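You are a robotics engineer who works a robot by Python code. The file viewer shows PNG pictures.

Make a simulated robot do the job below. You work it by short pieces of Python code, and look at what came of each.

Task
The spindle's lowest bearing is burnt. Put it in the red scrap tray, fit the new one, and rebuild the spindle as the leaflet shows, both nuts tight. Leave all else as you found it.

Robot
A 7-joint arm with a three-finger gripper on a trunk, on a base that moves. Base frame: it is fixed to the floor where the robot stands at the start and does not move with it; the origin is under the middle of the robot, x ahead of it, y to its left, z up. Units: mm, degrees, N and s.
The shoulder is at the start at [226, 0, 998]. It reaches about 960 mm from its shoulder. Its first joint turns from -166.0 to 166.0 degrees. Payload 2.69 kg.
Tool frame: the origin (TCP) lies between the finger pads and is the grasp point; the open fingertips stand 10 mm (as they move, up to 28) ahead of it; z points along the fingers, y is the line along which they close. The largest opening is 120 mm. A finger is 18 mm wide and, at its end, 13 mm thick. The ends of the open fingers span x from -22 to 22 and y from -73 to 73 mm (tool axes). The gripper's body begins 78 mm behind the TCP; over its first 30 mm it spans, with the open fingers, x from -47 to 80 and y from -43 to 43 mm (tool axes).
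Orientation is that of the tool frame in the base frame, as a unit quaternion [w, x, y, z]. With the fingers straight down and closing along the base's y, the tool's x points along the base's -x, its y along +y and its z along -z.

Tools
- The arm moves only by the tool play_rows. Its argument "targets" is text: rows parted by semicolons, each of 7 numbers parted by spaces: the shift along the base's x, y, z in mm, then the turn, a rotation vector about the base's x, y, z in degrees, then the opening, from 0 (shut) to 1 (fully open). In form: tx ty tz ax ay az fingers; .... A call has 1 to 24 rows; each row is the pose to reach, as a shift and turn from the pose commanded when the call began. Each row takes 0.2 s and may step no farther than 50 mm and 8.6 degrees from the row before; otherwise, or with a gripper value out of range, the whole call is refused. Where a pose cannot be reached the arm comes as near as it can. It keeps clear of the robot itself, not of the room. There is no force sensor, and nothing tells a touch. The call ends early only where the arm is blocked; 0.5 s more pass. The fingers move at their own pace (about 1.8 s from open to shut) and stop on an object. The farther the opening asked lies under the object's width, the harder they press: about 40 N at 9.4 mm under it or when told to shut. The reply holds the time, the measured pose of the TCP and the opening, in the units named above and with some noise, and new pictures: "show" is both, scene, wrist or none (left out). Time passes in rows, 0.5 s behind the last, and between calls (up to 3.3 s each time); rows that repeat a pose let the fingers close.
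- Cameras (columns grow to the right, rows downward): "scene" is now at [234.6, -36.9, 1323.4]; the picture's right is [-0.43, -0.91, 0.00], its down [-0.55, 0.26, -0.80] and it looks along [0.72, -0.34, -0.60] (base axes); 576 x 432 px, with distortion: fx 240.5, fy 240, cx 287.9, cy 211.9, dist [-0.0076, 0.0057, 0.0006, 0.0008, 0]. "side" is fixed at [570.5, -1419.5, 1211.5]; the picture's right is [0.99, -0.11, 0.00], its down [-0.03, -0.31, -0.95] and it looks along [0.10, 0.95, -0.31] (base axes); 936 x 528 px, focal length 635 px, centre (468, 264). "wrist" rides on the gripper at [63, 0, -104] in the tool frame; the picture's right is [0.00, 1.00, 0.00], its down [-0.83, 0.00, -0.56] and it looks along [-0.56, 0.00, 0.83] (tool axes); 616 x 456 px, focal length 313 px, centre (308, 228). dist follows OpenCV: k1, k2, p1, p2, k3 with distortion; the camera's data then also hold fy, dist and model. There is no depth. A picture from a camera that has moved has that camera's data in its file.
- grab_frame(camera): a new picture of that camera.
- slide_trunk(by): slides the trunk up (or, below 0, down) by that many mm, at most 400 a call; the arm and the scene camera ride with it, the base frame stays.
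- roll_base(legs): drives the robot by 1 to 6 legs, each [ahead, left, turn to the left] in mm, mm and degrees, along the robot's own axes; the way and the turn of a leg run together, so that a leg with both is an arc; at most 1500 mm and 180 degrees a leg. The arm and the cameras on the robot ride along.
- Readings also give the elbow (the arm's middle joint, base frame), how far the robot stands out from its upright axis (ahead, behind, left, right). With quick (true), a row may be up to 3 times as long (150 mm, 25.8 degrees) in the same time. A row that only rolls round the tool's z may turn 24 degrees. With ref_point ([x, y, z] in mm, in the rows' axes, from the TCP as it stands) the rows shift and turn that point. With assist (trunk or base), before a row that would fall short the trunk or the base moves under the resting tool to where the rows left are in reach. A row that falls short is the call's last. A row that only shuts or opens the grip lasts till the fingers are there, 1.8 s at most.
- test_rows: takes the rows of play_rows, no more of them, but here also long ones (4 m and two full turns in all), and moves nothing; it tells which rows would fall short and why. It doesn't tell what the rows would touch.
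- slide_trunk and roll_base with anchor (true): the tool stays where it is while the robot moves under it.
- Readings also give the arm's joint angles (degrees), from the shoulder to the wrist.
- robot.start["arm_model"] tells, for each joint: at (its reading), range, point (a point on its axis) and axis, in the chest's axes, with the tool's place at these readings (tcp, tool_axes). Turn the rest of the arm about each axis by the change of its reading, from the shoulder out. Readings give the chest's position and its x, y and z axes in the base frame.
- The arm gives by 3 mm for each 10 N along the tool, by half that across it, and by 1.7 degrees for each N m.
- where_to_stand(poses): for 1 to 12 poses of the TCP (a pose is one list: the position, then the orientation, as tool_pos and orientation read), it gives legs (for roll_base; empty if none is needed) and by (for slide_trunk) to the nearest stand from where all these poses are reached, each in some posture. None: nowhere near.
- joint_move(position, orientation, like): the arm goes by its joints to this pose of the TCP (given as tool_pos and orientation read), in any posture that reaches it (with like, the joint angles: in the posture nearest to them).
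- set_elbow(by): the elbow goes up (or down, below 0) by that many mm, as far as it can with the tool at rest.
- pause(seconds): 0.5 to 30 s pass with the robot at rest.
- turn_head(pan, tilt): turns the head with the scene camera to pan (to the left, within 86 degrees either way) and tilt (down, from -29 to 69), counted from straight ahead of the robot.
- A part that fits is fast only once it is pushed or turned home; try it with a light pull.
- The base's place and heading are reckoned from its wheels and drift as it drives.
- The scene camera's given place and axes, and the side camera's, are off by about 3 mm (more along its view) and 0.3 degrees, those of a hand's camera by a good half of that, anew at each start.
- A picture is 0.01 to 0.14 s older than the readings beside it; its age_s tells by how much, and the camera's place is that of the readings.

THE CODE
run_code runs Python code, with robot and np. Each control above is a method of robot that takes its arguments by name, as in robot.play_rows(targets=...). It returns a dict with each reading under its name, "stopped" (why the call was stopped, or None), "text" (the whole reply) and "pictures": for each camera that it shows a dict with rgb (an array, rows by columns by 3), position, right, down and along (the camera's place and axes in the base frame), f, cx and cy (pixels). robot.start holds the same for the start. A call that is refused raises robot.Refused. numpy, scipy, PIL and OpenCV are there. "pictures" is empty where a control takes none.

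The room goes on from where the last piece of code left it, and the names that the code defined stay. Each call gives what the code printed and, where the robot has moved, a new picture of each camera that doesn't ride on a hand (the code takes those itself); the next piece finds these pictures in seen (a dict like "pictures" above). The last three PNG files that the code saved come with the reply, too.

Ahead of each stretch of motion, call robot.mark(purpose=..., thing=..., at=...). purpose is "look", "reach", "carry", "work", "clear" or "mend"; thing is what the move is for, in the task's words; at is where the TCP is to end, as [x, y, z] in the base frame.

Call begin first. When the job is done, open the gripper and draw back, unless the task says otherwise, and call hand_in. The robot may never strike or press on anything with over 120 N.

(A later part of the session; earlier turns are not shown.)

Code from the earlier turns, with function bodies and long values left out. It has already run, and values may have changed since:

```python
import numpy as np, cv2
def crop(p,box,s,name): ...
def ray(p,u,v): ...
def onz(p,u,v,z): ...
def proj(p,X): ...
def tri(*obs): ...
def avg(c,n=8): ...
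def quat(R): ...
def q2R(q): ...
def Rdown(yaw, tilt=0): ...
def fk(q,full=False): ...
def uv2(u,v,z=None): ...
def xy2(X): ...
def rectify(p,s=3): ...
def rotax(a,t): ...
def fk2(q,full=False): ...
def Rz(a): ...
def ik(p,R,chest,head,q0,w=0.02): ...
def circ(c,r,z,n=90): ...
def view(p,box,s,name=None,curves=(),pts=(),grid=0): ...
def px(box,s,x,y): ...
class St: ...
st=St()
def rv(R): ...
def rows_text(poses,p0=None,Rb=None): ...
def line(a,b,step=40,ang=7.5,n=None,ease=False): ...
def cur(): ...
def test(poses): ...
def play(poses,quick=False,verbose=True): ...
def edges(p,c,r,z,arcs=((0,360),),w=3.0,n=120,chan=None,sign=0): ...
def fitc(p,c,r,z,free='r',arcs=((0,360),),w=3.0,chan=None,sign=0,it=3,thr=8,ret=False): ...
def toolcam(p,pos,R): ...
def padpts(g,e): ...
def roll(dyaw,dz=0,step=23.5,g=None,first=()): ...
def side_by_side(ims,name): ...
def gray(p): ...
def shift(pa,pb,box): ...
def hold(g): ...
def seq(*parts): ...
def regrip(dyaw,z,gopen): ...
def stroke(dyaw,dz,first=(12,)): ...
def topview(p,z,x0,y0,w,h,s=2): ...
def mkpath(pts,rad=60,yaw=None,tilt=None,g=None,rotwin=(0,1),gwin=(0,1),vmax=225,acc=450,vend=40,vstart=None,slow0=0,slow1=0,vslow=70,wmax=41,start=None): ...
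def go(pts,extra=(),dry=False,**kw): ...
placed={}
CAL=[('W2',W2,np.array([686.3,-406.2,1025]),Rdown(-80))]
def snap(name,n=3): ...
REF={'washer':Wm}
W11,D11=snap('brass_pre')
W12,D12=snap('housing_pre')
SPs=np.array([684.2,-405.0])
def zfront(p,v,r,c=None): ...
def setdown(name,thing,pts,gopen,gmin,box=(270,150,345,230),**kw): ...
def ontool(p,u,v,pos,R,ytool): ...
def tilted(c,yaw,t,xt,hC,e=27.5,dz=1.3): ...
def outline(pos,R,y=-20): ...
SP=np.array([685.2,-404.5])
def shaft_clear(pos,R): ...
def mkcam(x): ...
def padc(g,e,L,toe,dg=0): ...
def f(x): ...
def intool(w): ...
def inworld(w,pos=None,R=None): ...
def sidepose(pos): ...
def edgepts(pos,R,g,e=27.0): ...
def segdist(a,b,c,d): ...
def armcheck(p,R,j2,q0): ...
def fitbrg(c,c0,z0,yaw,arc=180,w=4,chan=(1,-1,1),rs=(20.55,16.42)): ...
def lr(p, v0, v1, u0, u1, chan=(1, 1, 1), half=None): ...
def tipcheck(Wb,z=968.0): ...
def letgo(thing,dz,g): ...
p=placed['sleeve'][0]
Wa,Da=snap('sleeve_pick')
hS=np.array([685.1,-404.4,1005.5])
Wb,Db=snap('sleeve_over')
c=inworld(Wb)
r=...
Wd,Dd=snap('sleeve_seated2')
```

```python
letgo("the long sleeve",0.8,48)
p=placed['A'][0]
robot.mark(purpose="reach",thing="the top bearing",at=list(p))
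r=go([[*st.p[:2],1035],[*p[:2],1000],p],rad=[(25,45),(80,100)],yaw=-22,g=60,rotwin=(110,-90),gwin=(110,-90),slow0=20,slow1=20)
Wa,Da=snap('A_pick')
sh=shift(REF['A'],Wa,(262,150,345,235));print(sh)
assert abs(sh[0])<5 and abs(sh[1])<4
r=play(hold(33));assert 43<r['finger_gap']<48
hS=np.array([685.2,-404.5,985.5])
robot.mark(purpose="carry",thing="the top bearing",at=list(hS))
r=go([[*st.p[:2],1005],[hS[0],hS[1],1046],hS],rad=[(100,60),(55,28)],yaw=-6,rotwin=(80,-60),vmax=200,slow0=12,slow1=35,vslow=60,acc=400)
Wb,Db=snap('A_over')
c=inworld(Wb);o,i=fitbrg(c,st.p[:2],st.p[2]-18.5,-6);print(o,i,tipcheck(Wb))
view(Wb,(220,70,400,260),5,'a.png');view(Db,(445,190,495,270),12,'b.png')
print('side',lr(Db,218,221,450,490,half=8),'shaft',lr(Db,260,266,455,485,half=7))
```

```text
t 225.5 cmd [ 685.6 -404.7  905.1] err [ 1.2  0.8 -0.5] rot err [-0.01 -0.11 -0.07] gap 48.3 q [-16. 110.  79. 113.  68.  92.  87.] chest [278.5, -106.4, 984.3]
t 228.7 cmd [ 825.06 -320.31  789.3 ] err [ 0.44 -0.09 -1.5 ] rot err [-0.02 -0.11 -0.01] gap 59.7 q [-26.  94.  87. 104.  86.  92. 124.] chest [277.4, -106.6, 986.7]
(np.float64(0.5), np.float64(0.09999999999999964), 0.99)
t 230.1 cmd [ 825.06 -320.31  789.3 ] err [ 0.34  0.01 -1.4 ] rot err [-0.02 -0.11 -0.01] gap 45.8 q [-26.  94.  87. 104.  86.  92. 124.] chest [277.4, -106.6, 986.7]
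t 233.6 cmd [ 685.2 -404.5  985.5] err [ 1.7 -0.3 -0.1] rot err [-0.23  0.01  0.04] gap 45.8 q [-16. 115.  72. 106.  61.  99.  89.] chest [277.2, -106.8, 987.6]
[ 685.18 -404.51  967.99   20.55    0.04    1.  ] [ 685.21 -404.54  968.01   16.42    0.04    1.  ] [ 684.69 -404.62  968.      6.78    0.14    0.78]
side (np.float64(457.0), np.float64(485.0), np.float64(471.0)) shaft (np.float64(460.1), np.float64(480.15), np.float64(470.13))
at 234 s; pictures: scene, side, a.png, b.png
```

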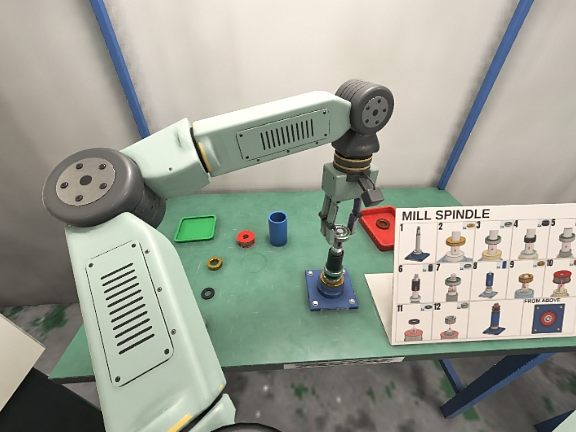

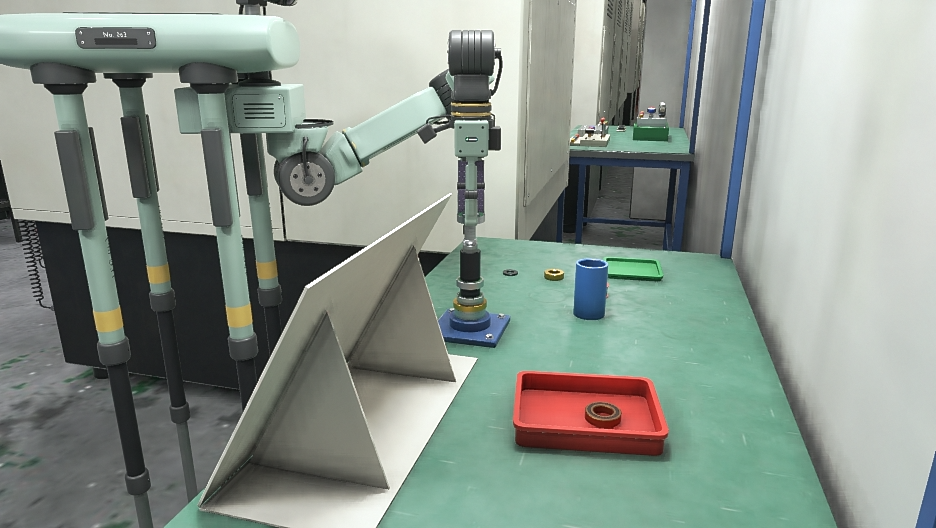

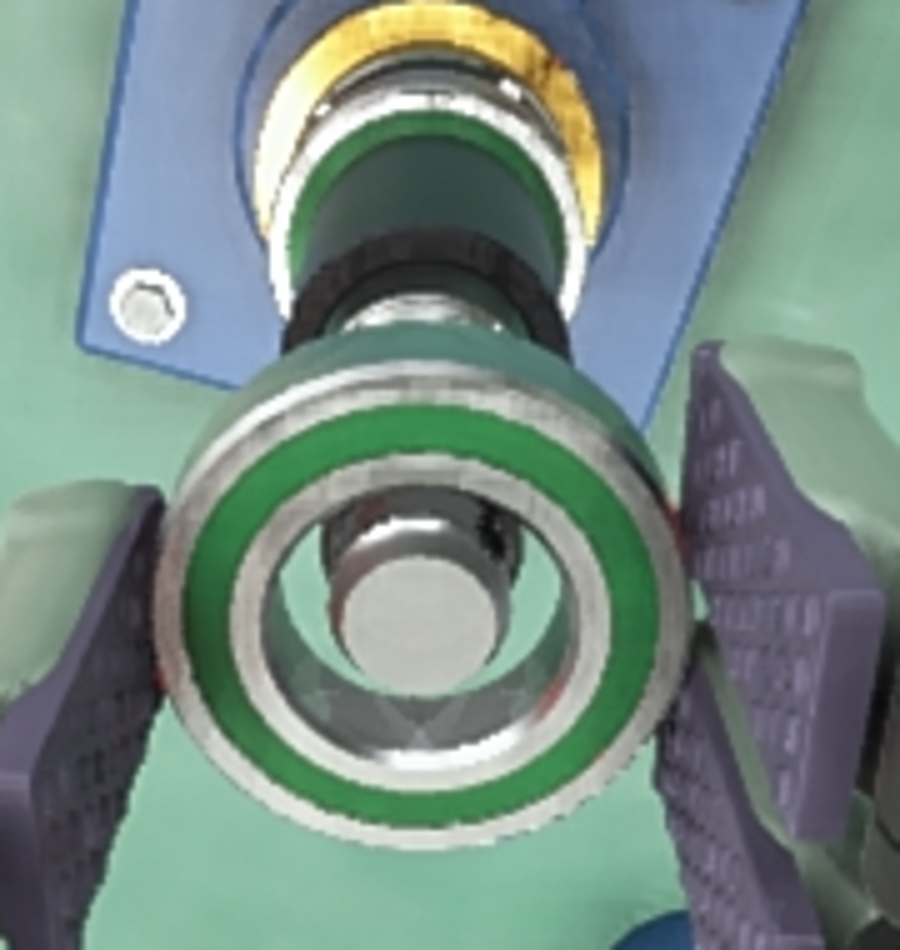

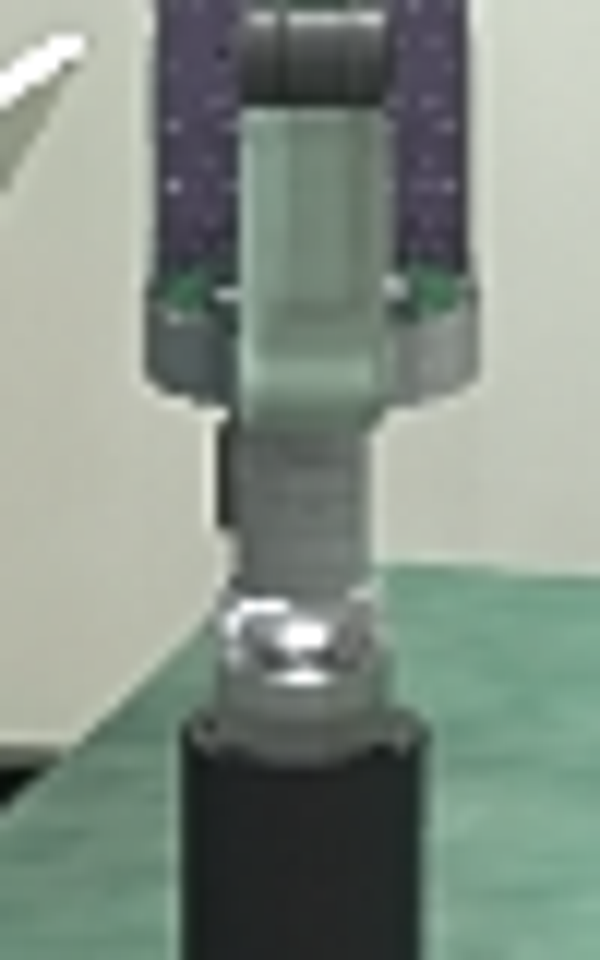

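```python
robot.mark(purpose="carry",thing="the top bearing",at=[684.5,-404.6,932.8])
R=st.R;g=st.g
ps=[(np.array([684.0,-404.6,984.5]),R,g)]+mkpath([[684.0,-404.6,970],[684.4,-404.6,957],[684.5,-404.6,932.8]],rad=2,vmax=42,vend=20,vstart=20,start=(np.array([684.0,-404.6,984.5]),st.yaw,st.tilt,g))[0]
r=play(ps)
Wd,Dd=snap('A_seated2')
side_by_side([view(w,(220,80,400,300),3.5) for w in (REF['A_seated'],Wd)],'a.png');view(Dd,(440,195,500,325),9,'b.png',[circ(SPs,23.5,916.8),circ(SPs,23.5,904.8)])
print(fitbrg(inworld(Wd),SP,916,-6,115))
```

```text
t 235.5 cmd [ 684.5 -404.6  932.8] err [ 0.6 -0.4  1.9] rot err [-0.12 -0.11  0.04] gap 45.8 q [-16. 111.  76. 111.  65.  95.  88.] chest [277.0, -106.6, 987.8]
(array([ 684.47, -404.62,  915.26,   20.55,    0.04,    1.  ]), array([ 684.48, -404.64,  915.34,   16.42,    0.04,    1.  ]))
at 236 s; pictures: scene, side, a.png, b.png
```

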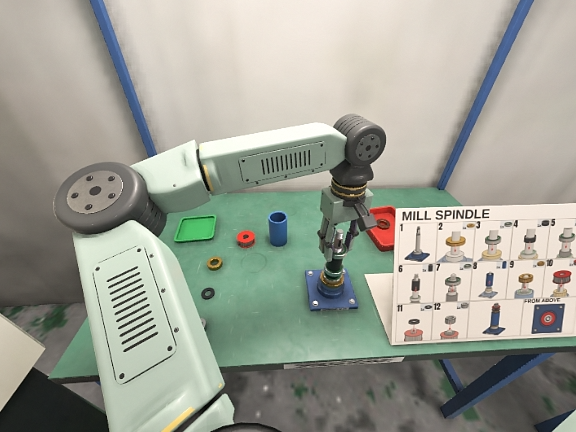

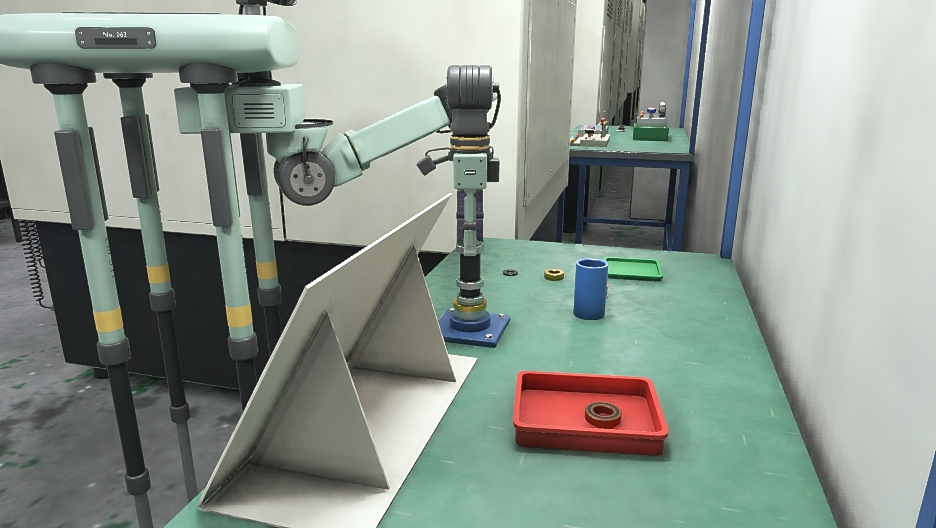

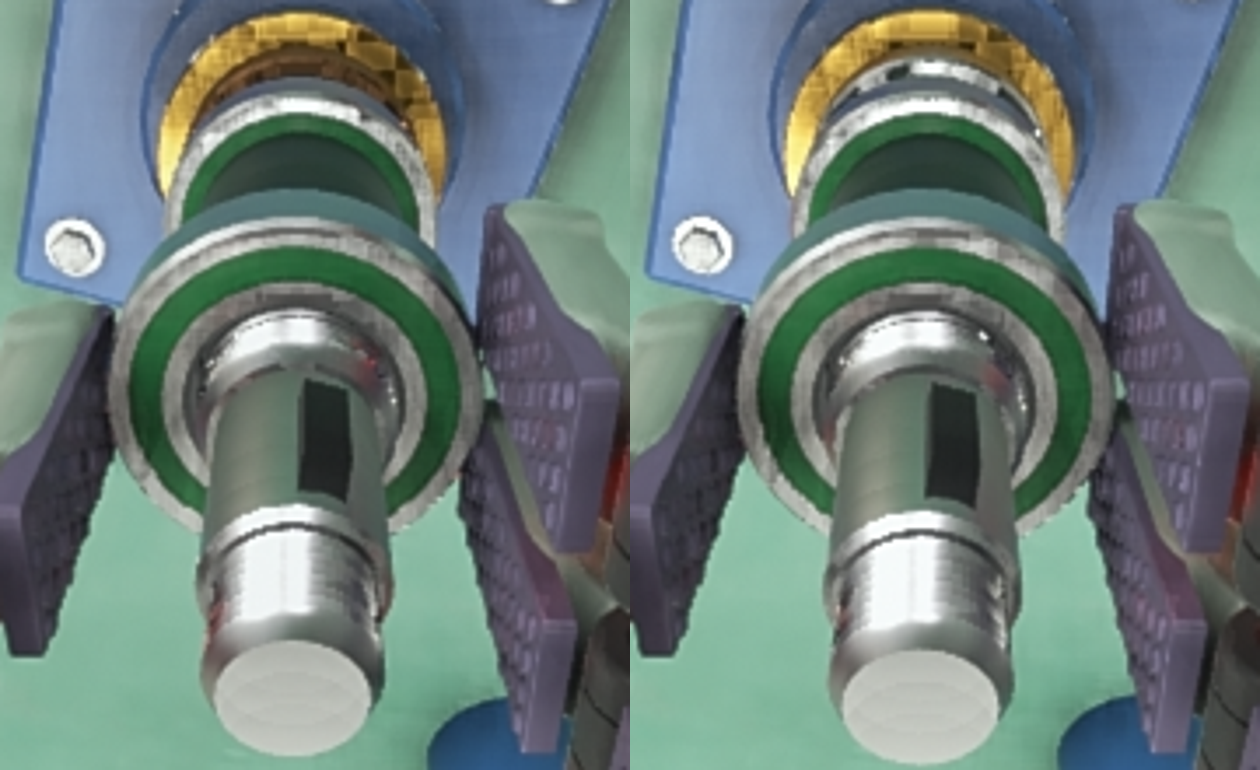

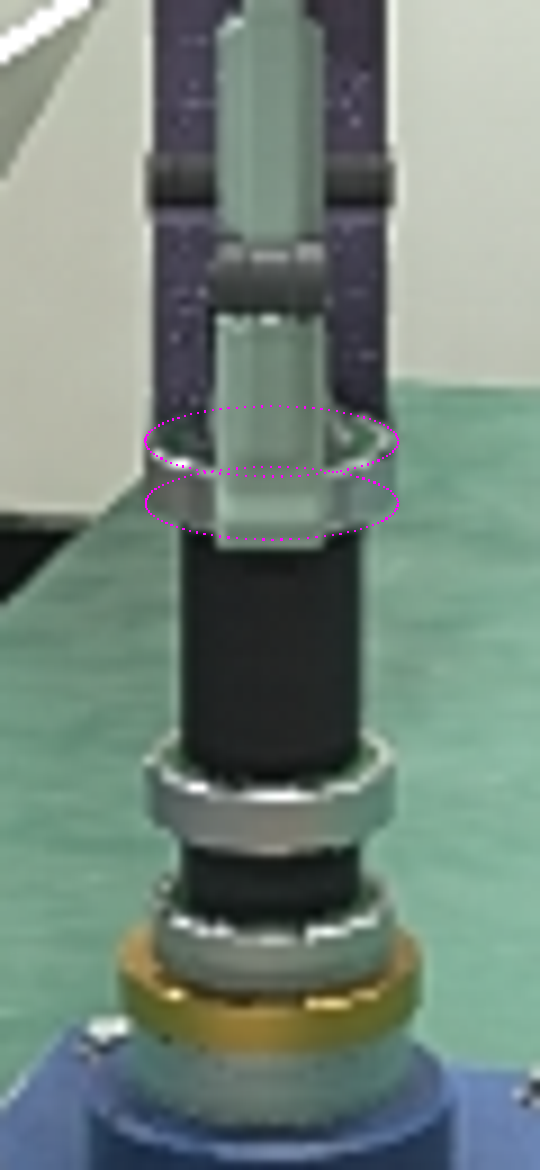

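```python
letgo("the top bearing",1.2,61)
p=placed['housing'][0]+[0,0,1.5]
robot.mark(purpose="reach",thing="the blue housing",at=list(p))
r=go([[*st.p[:2],1040],[*p[:2],1020],p],rad=[(25,45),(90,90)],yaw=70,g=73,rotwin=(70,-60),gwin=(70,-100),slow0=15,slow1=20)
Wa,Da=snap('housing_pick')
sh=shift(REF['housing'],Wa,(255,150,355,280));print(sh)
view(Da,(440,205,500,335),10,'c.png',[circ(SPs,23.5,z) for z in (916.8,904.8,855.7,843.7,827.7,815.7)])
assert abs(sh[0])<5.5 and abs(sh[1])<5.5
r=play(hold(42));assert 54<r['finger_gap']<60
hS=np.array([685.2,-404.7,1017.])
robot.mark(purpose="carry",thing="the blue housing",at=list(hS))
kw=dict(rad=[(110,70),(50,25)],yaw=160,rotwin=(40,-70),vmax=200,slow0=12,slow1=30,vslow=60,acc=400)
pts=[[*st.p[:2],1075],[hS[0],hS[1],1103],hS]
ps=go(pts,dry=True,**kw);print(np.array([[np.linalg.norm(p[:2]-SP),p[2]-93.3] for p,R,g in ps]).T)
```

```text
t 236.3 cmd [ 684.5 -404.6  934. ] err [ 0.9 -1.2 -2.1] rot err [-0.12 -0.11  0.04] gap 60.7 q [-16. 111.  76. 111.  65.  94.  88.] chest [277.2, -106.8, 987.6]
t 240.0 cmd [ 913.23 -355.69  853.5 ] err [ 0.57 -0.61 -0.1 ] rot err [ 0.07 -0.09  0.05] gap 72.6 q [-15. 105.  93.  79.  75.  90.  46.] chest [278.0, -107.2, 987.4]
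(np.float64(1.5999999999999996), np.float64(-3.1), 0.99)
t 241.0 cmd [ 913.23 -355.69  853.5 ] err [ 0.37 -0.51  0.  ] rot err [ 0.16 -0.03  0.05] gap 57.2 q [-15. 105.  93.  79.  75.  90.  46.] chest [278.0, -107.2, 987.3]
18 rows
every row is in reach
[[ 233.2   233.2   233.2   233.2   232.65  228.06  216.02  192.61  160.15
   126.11   92.07   58.03   23.87    0.2     0.2     0.2     0.2     0.2 ]
 [ 771.29  789.59  821.43  855.71  889.99  923.92  955.88  980.43  990.47
   994.56  998.64 1002.73 1004.48  984.95  959.39  946.37  934.79  923.7 ]]
at 241 s; pictures: scene, side, c.png
```

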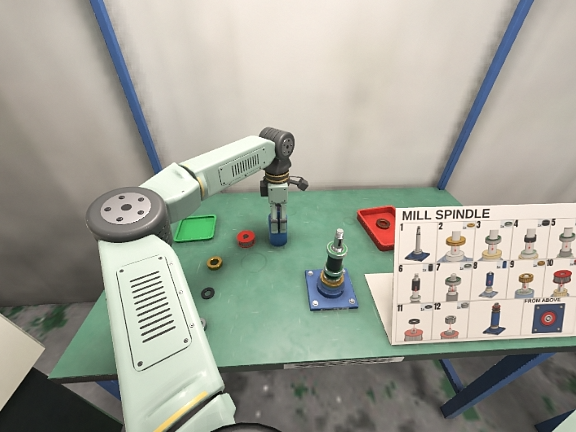

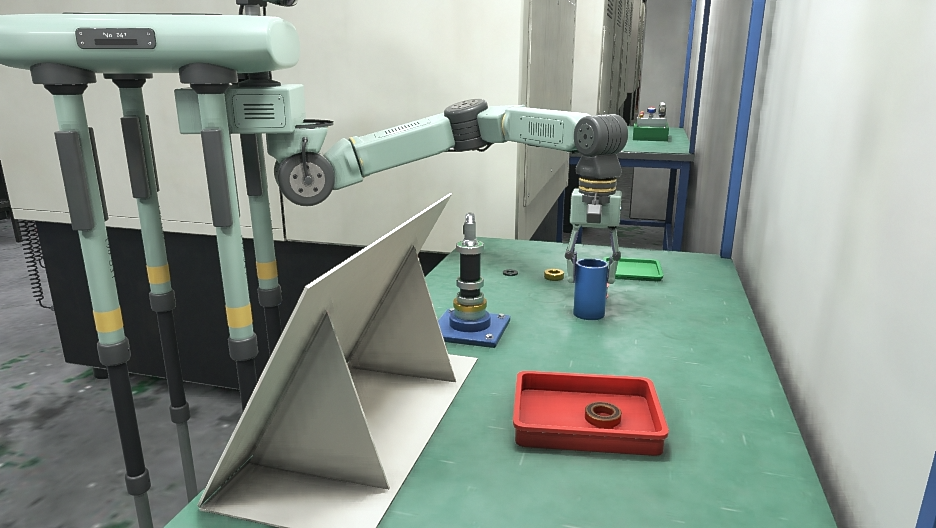

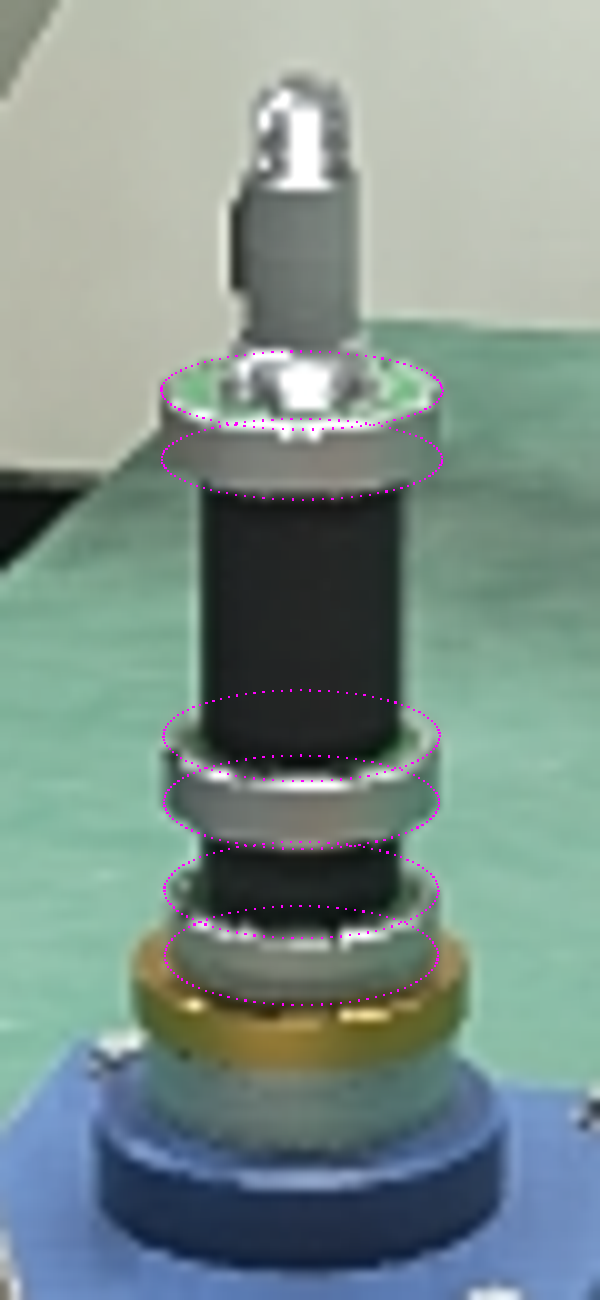

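```python
pts=[[*st.p[:2],1072],[hS[0],hS[1],1097],hS];kw['rad']=[(110,70),(45,20)]
r=go(pts,**kw)
Wb,Db=snap('housing_over')
view(Wb,(220,30,400,300),4,'a.png');view(Db,(440,175,500,275),11,'b.png')
print('side housing bottom',lr(Db,228,236,447,493,chan=(1,1,0),half=10),'top',lr(Db,205,210,447,493,chan=(1,1,0),half=10),'sleeve',lr(Db,262,268,455,485,half=7))
Sb=avg('scene',4);view(Sb,(305,190,375,300),9,'c.png')
```

```text
t 245.0 cmd [ 685.2 -404.7 1017. ] err [ 2.3 -1.1 -0.4] rot err [-0.02 -0.11 -0.15] gap 57.2 q [-14. 115.  68. 103.  60. 104. -77.] chest [278.2, -107.3, 987.1]
side housing bottom (np.float64(453.1), np.float64(487.9), np.float64(470.5)) top (np.float64(453.05), np.float64(487.9), np.float64(470.48)) sleeve (np.float64(460.1), np.float64(480.15), np.float64(470.13))
at 245 s; pictures: scene, side, a.png, b.png, c.png
```

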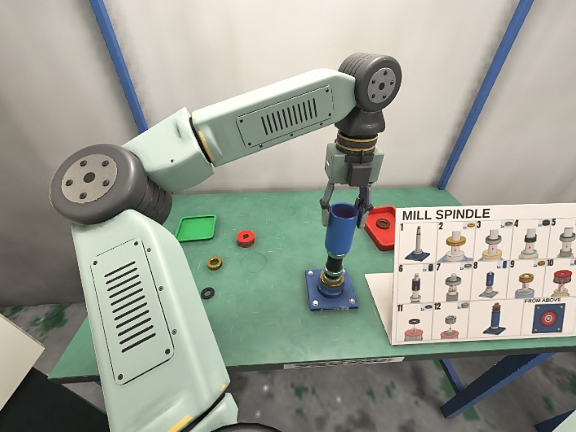

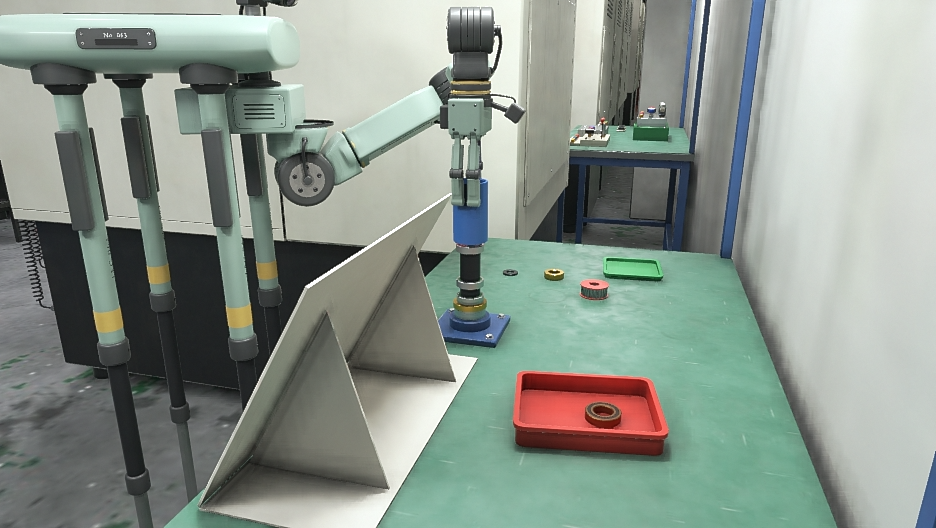

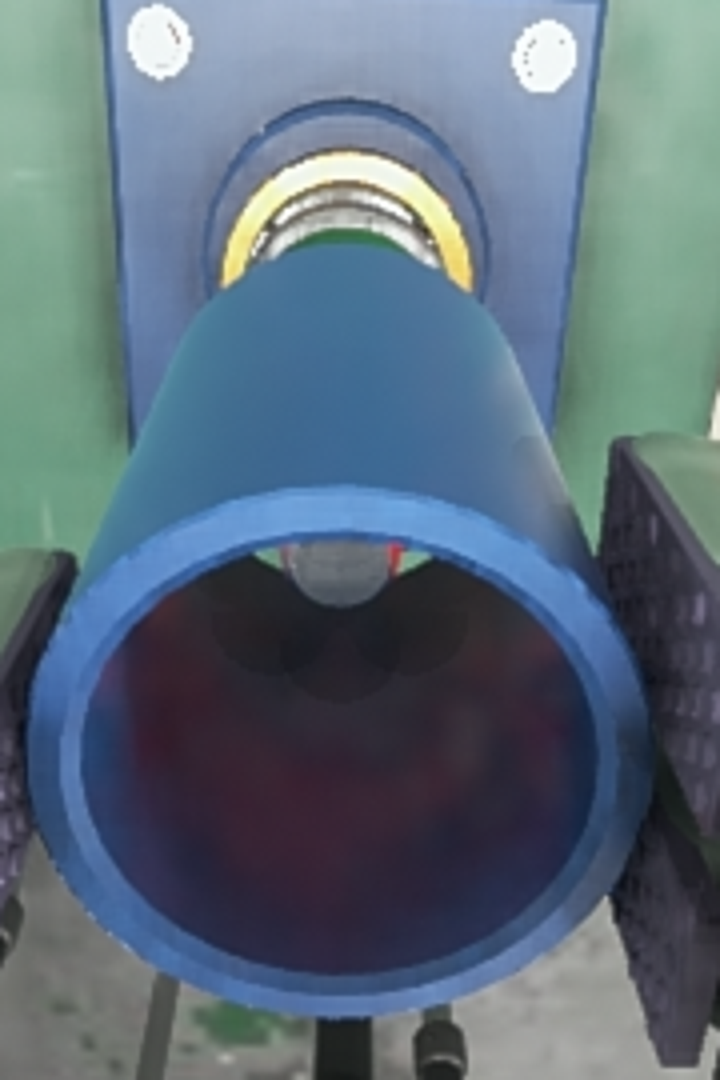

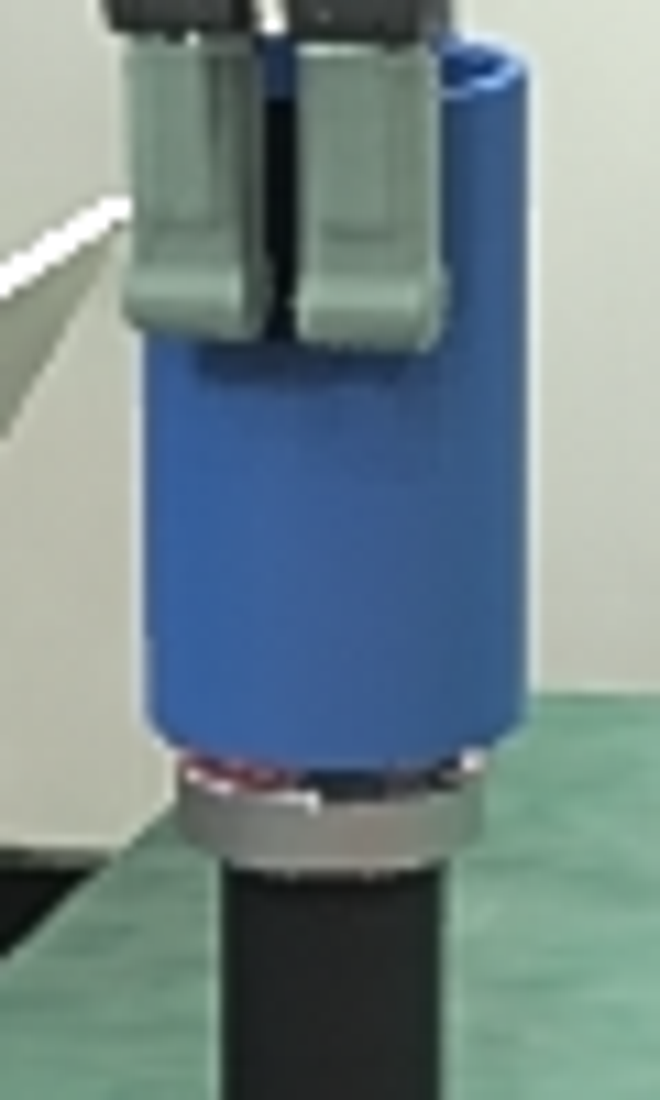

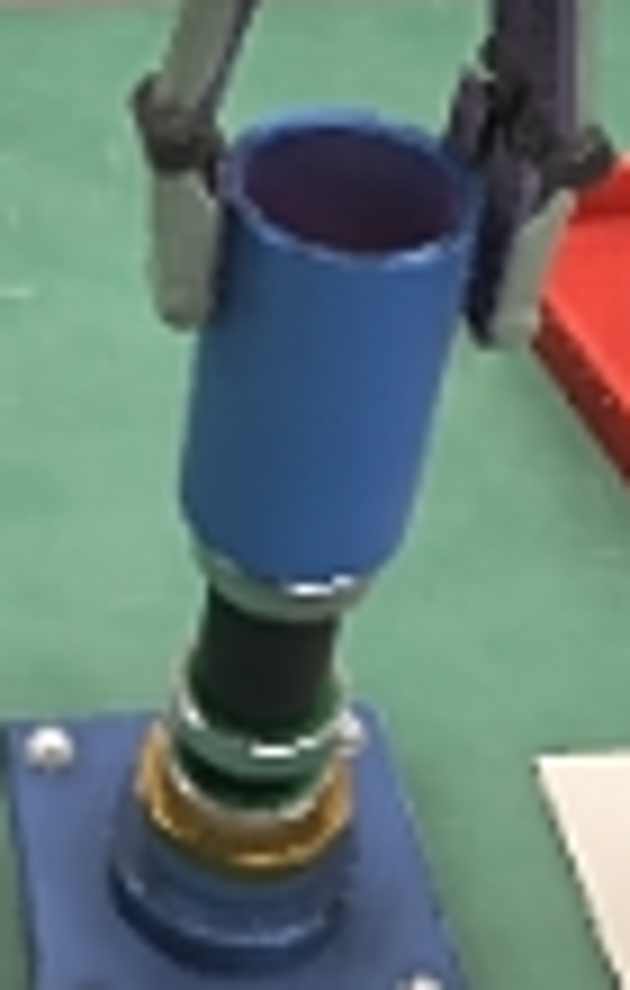

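```python
robot.mark(purpose="carry",thing="the blue housing",at=[684.7,-404.5,907.5])
r=go([[684.6,-404.5,1012],[684.6,-404.5,997]],rad=2,vmax=35,vend=30,vstart=20)
ez=r['tool_pos'][2]-st.p[2]
if ez<2.5 and not r['stopped']:
    r=go([[684.7,-404.5,940]],vmax=50,vend=30,vstart=30)
    ez=r['tool_pos'][2]-st.p[2]
    if ez<2.5 and not r['stopped']:
        r=go([[684.8,-404.5,907.5]],vmax=40,vend=20,vstart=30)
Wd,Dd=snap('housing_seated2')
side_by_side([view(w,(210,80,400,340),3.3) for w in (REF['housing_seated'],Wd)],'a.png');side_by_side([view(d,(440,215,500,335),9) for d in (D12,Dd)],'b.png')
```

```text
t 246.1 cmd [ 684.6 -404.5  997. ] err [-0.3  0.5  1.3] rot err [-0.02 -0.11 -0.15] gap 57.2 q [-15. 114.  69. 105.  61. 102. -78.] chest [278.2, -107.3, 987.1]
t 247.8 cmd [ 684.7 -404.5  940. ] err [ 0.5 -0.6  0.1] rot err [-0.02 -0.11 -0.15] gap 57.2 q [-16. 110.  74. 111.  66.  97. -79.] chest [278.2, -107.3, 987.1]
t 248.9 cmd [ 684.8 -404.5  907.5] err [ 0.9 -0.6  2. ] rot err [-0.02 -0.11 -0.15] gap 57.2 q [-16. 108.  77. 113.  68.  94. -80.] chest [278.3, -107.2, 987.1]
at 249 s; pictures: scene, side, a.png, b.png
```

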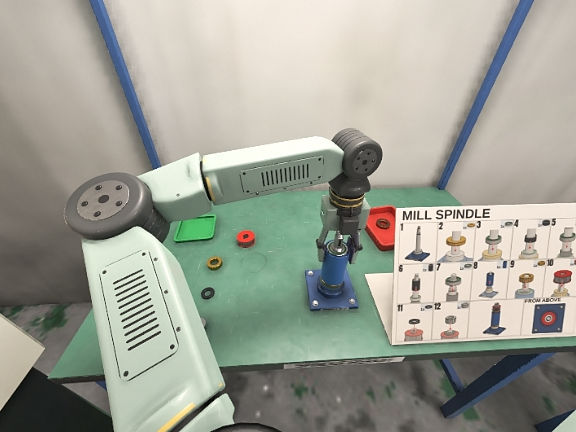

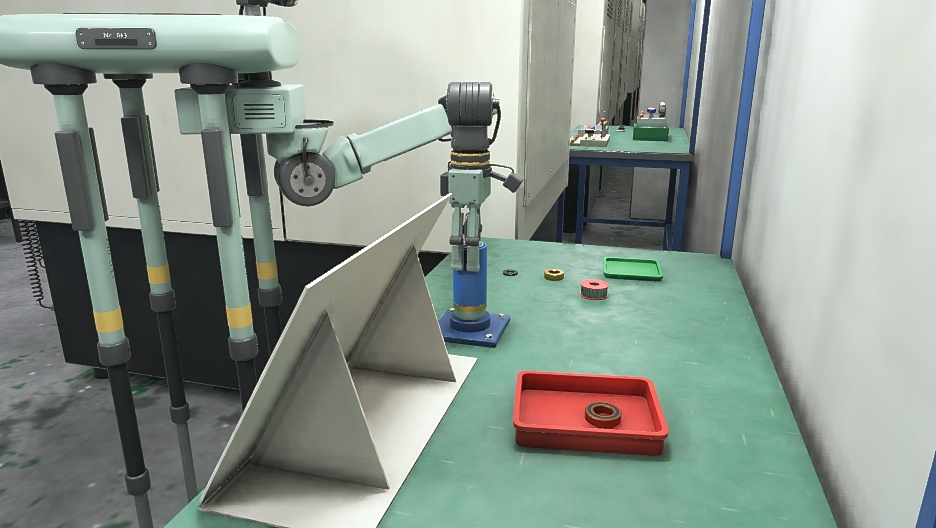

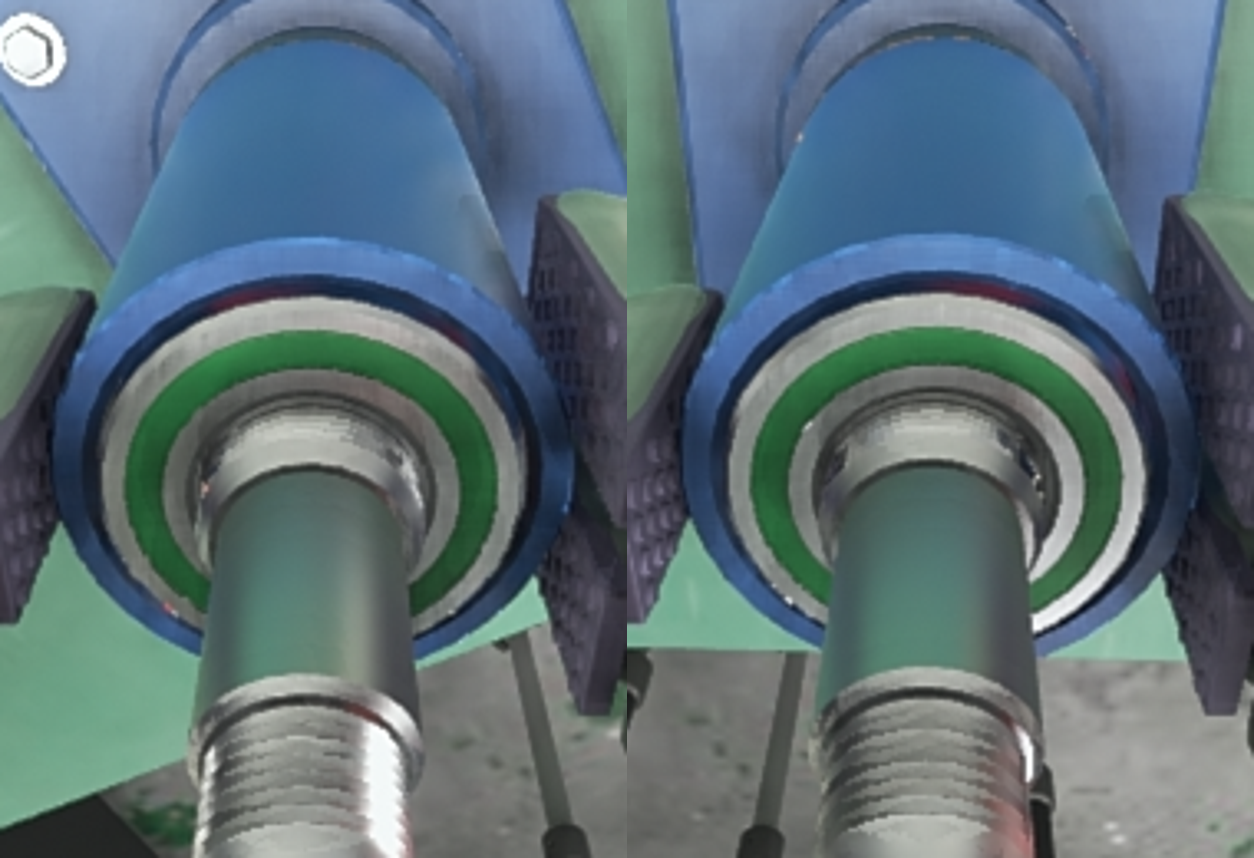

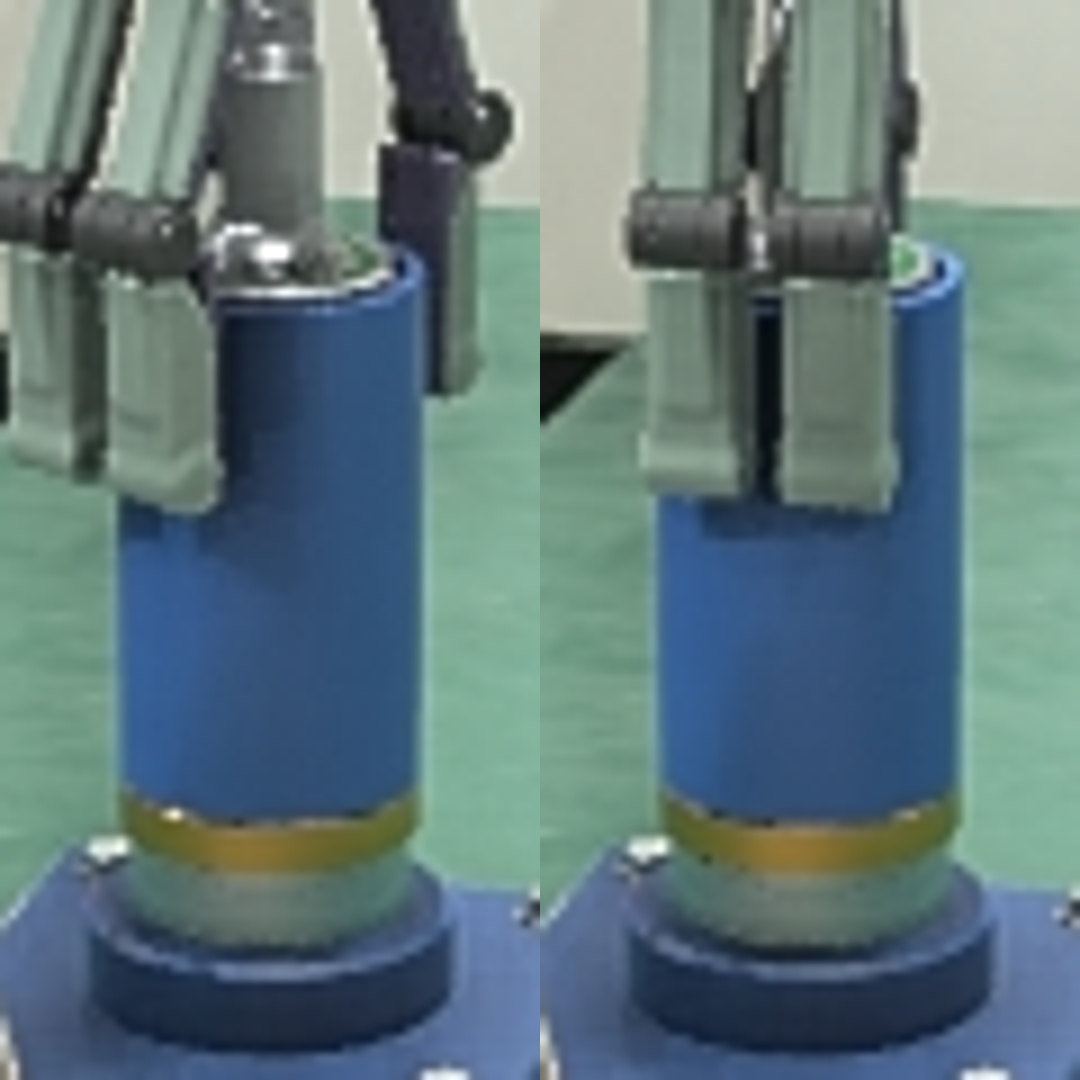

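```python
letgo("the blue housing",2.0,71)
p=placed['brass'][0]
robot.mark(purpose="reach",thing="the brass nut",at=list(p))
r=go([[*st.p[:2],1040],[*p[:2],990],p],rad=[(25,45),(110,110)],yaw=175,g=54,rotwin=(110,-60),gwin=(110,-80),slow0=20,slow1=20)
Wa,Da=snap('brass_pick')
sh=shift(REF['brass'],Wa,(270,150,345,230));print(sh)
assert abs(sh[0])<5 and abs(sh[1])<4
r=play(hold(0));assert 39<r['finger_gap']<43
hS=np.array([684.9,-404.6,988.])
robot.mark(purpose="carry",thing="the brass nut",at=list(hS))
r=go([[*st.p[:2],1000],[hS[0],hS[1],1048],hS],rad=[(120,100),(60,28)],yaw=248,rotwin=(60,-50),vmax=210,slow0=12,slow1=35,vslow=60,acc=400)
Wb,Db=snap('brass_over')
c=inworld(Wb);zt=st.p[2]-19.0
print(fitc(c,st.p[:2],20.8,zt,w=3,chan=(1,0,-1),sign=-1),fitc(c,st.p[:2],13,zt,w=3,chan=(1,0,-1),sign=1),tipcheck(Wb))
view(Wb,(220,70,400,260),5,'a.png');view(Db,(445,190,495,270),12,'b.png')
```

```text
t 249.7 cmd [ 684.8 -404.5  909.5] err [ 0.7 -0.7 -0.1] rot err [-0.04 -0.23 -0.15] gap 70.7 q [-16. 108.  77. 113.  68.  94. -80.] chest [278.1, -107.2, 987.1]
t 253.9 cmd [ 895.82 -143.97  790.3 ] err [ 0.98 -0.33  0.2 ] rot err [ 0.    0.11 -0.04] gap 54.3 q [-45.  95.  88.  99.  85.  91. -48.] chest [277.8, -107.2, 987.3]
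(np.float64(0.40000000000000036), np.float64(-2.1), 0.99)
t 254.9 cmd [ 895.82 -143.97  790.3 ] err [ 0.98 -0.33  0.4 ] rot err [ 0.12  0.11 -0.04] gap 41.1 q [-45.  95.  88.  99.  85.  91. -48.] chest [277.8, -107.2, 987.3]
t 259.1 cmd [ 684.9 -404.6  988. ] err [ 1.4 -0.3  0.1] rot err [-0.06  0.1  -0.43] gap 41.1 q [ -17.  118.   73.  106.   59.   97. -163.] chest [276.9, -107.4, 986.4]
[ 685.6  -403.54  969.     21.24    0.15    0.85] [ 685.67 -404.17  969.     13.28    0.24    0.65] [ 683.95 -405.03  968.      6.66    0.05    0.93]
at 259 s; pictures: scene, side, a.png, b.png
```

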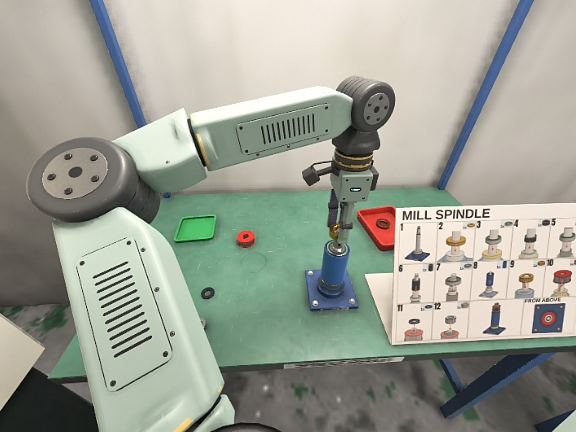

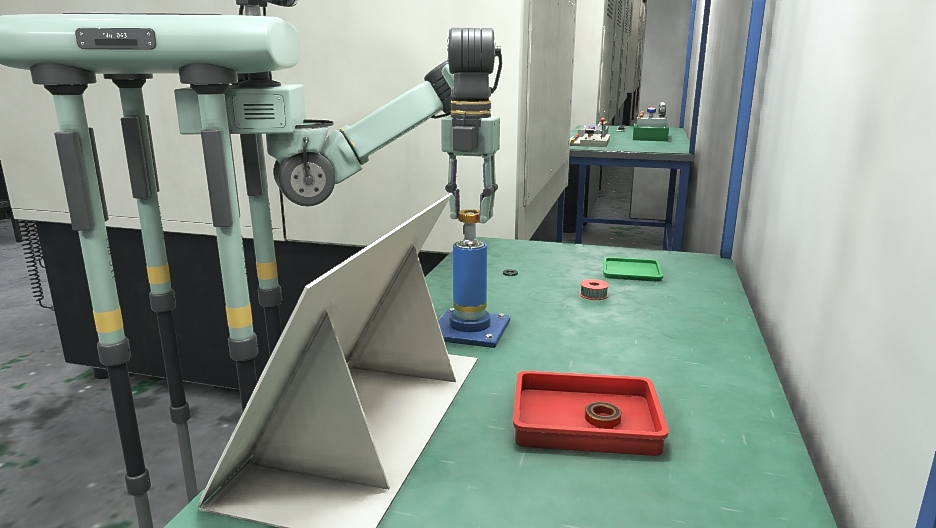

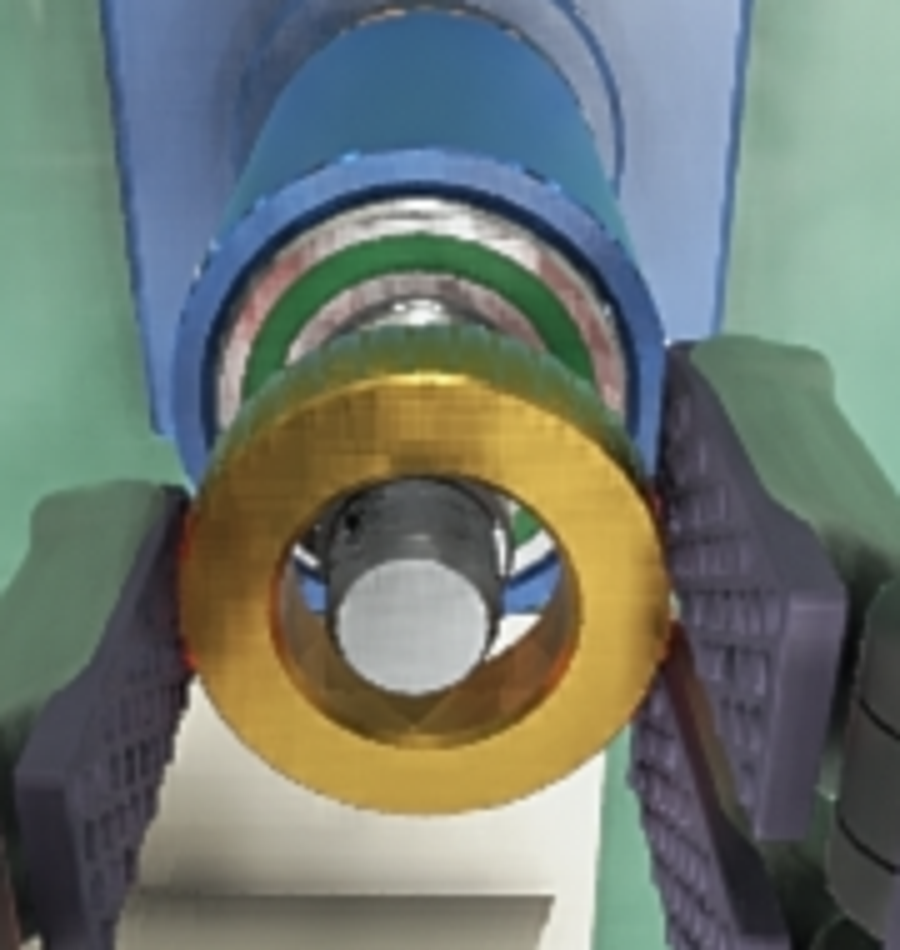

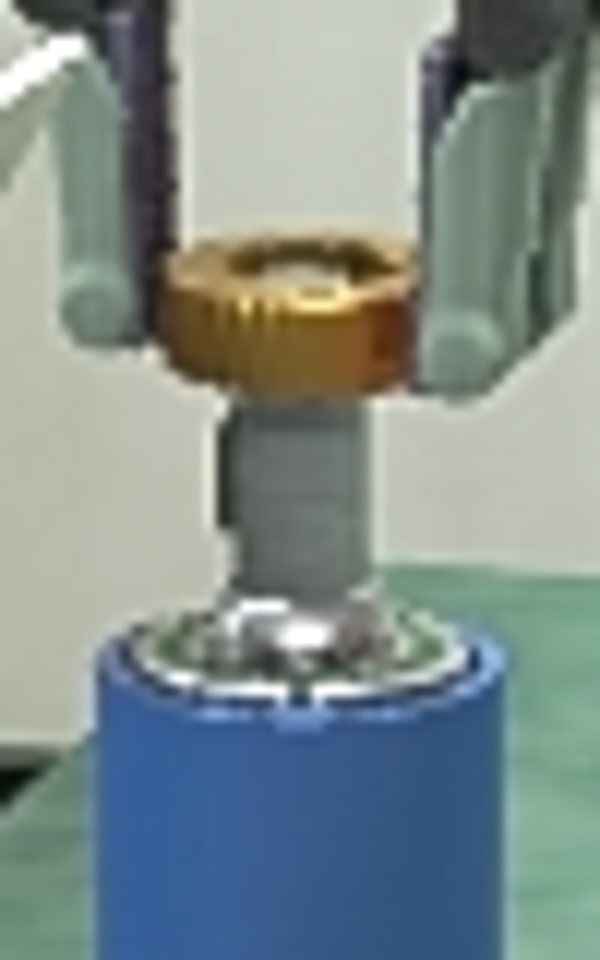

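```python
print('now top',zfront(Db,190+303/12,20.5),'bottom',zfront(Db,190+400/12,20.5))
print('seated top',zfront(D11,195+613/14,20.5),'bottom',zfront(D11,195+722/14,20.5))
cal={n:(w,p,R) for n,w,p,R in CAL}
c0=inworld(*cal['brass_pre'])
print('ref tip',fitc(c0,SP,6.6,968,w=5,it=4),'nut',fitc(c0,SP,20.8,930,w=4,arcs=((-10,50),(135,195)),chan=(1,0,-1),sign=-1))
for z in (968,969,970):
    print(z,fitc(c,[685.6,-403.6],21,z,w=3,arcs=((150,345),),chan=(1,0,-1),sign=-1))
print('bearing',fitc(c,SP,20.55,916.3,free='',arcs=((25,110),),chan=(1,-1,1),sign=1))
print('housing',fitc(c,SP,28.5,914.3,free='',arcs=((-10,145),)))
view(c,(240,130,370,245),8,'a.png',[circ([685.6,-403.6],21,969),circ([685.6,-403.6],13,969),circ([683.95,-405.03],6.66,968)])
```

```text
now top 971.0 bottom 957.5
seated top 931.5 bottom 918.3
ref tip [ 684.72 -404.89  968.      6.58    0.05    0.89] nut [ 684.83 -404.14  930.     21.24    0.13    0.85]
968 [ 685.64 -403.95  968.     21.53    0.06    0.97]
969 [ 685.84 -403.46  969.     21.35    0.06    0.97]
970 [ 686.04 -402.98  970.     21.18    0.05    0.97]
bearing [ 683.95 -405.05  916.3    20.55    0.06    1.  ]
housing [ 684.13 -404.97  914.3    28.5     0.15    0.58]
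at 259 s; pictures: a.png
```

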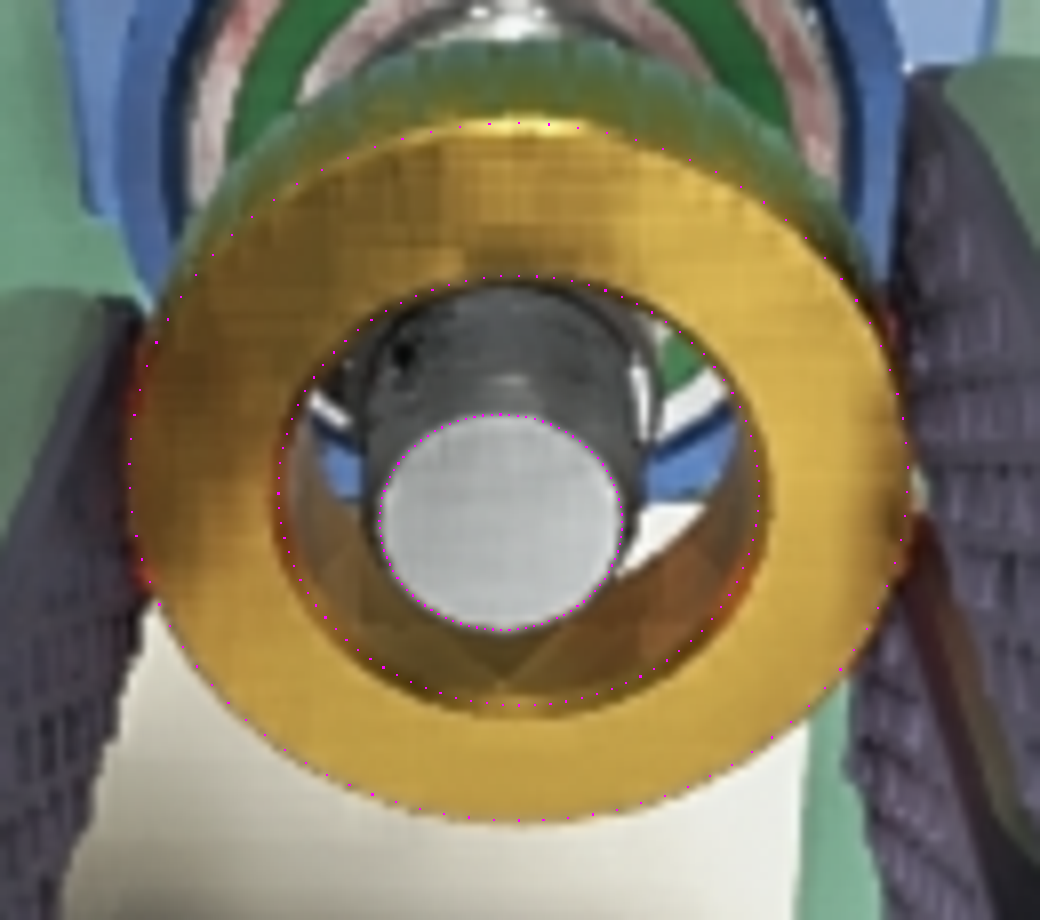

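```python
robot.mark(purpose="carry",thing="the brass nut",at=[683.3,-405.7,953])
p1=np.array([683.0,-405.6,987.0])
ps=[(p1,st.R,0)]+mkpath([[683.0,-405.6,972],[683.3,-405.7,962],[683.3,-405.7,953]],rad=2,vmax=35,vend=15,vstart=20,start=(p1,st.yaw,st.tilt,0))[0]
r=play(ps)
Wb,Db=snap('brass_on')
c=inworld(Wb)
print('tip',fitc(c,[684,-405],6.6,968,free='z',w=6,it=5),'bearing',fitc(c,SP,20.55,916.3,free='',arcs=((25,110),),chan=(1,-1,1),sign=1))
side_by_side([view(w,(230,110,380,280),4) for w in (REF['brass_free'],Wb)],'a.png');side_by_side([view(d,(448,200,492,260),12) for d in (D11,Db)],'b.png')
```

```text
t 260.5 cmd [ 683.3 -405.7  953. ] err [0.4 0.2 2.6] rot err [ 0.03  0.16 -0.02] gap 41.1 q [ -16.  115.   76.  109.   61.   94. -165.] chest [276.9, -107.4, 986.1]
tip [ 684.05 -404.68  966.42    6.6     0.07    0.87] bearing [ 684.27 -404.14  916.3    20.55    0.04    1.  ]
at 261 s; pictures: scene, side, a.png, b.png
```

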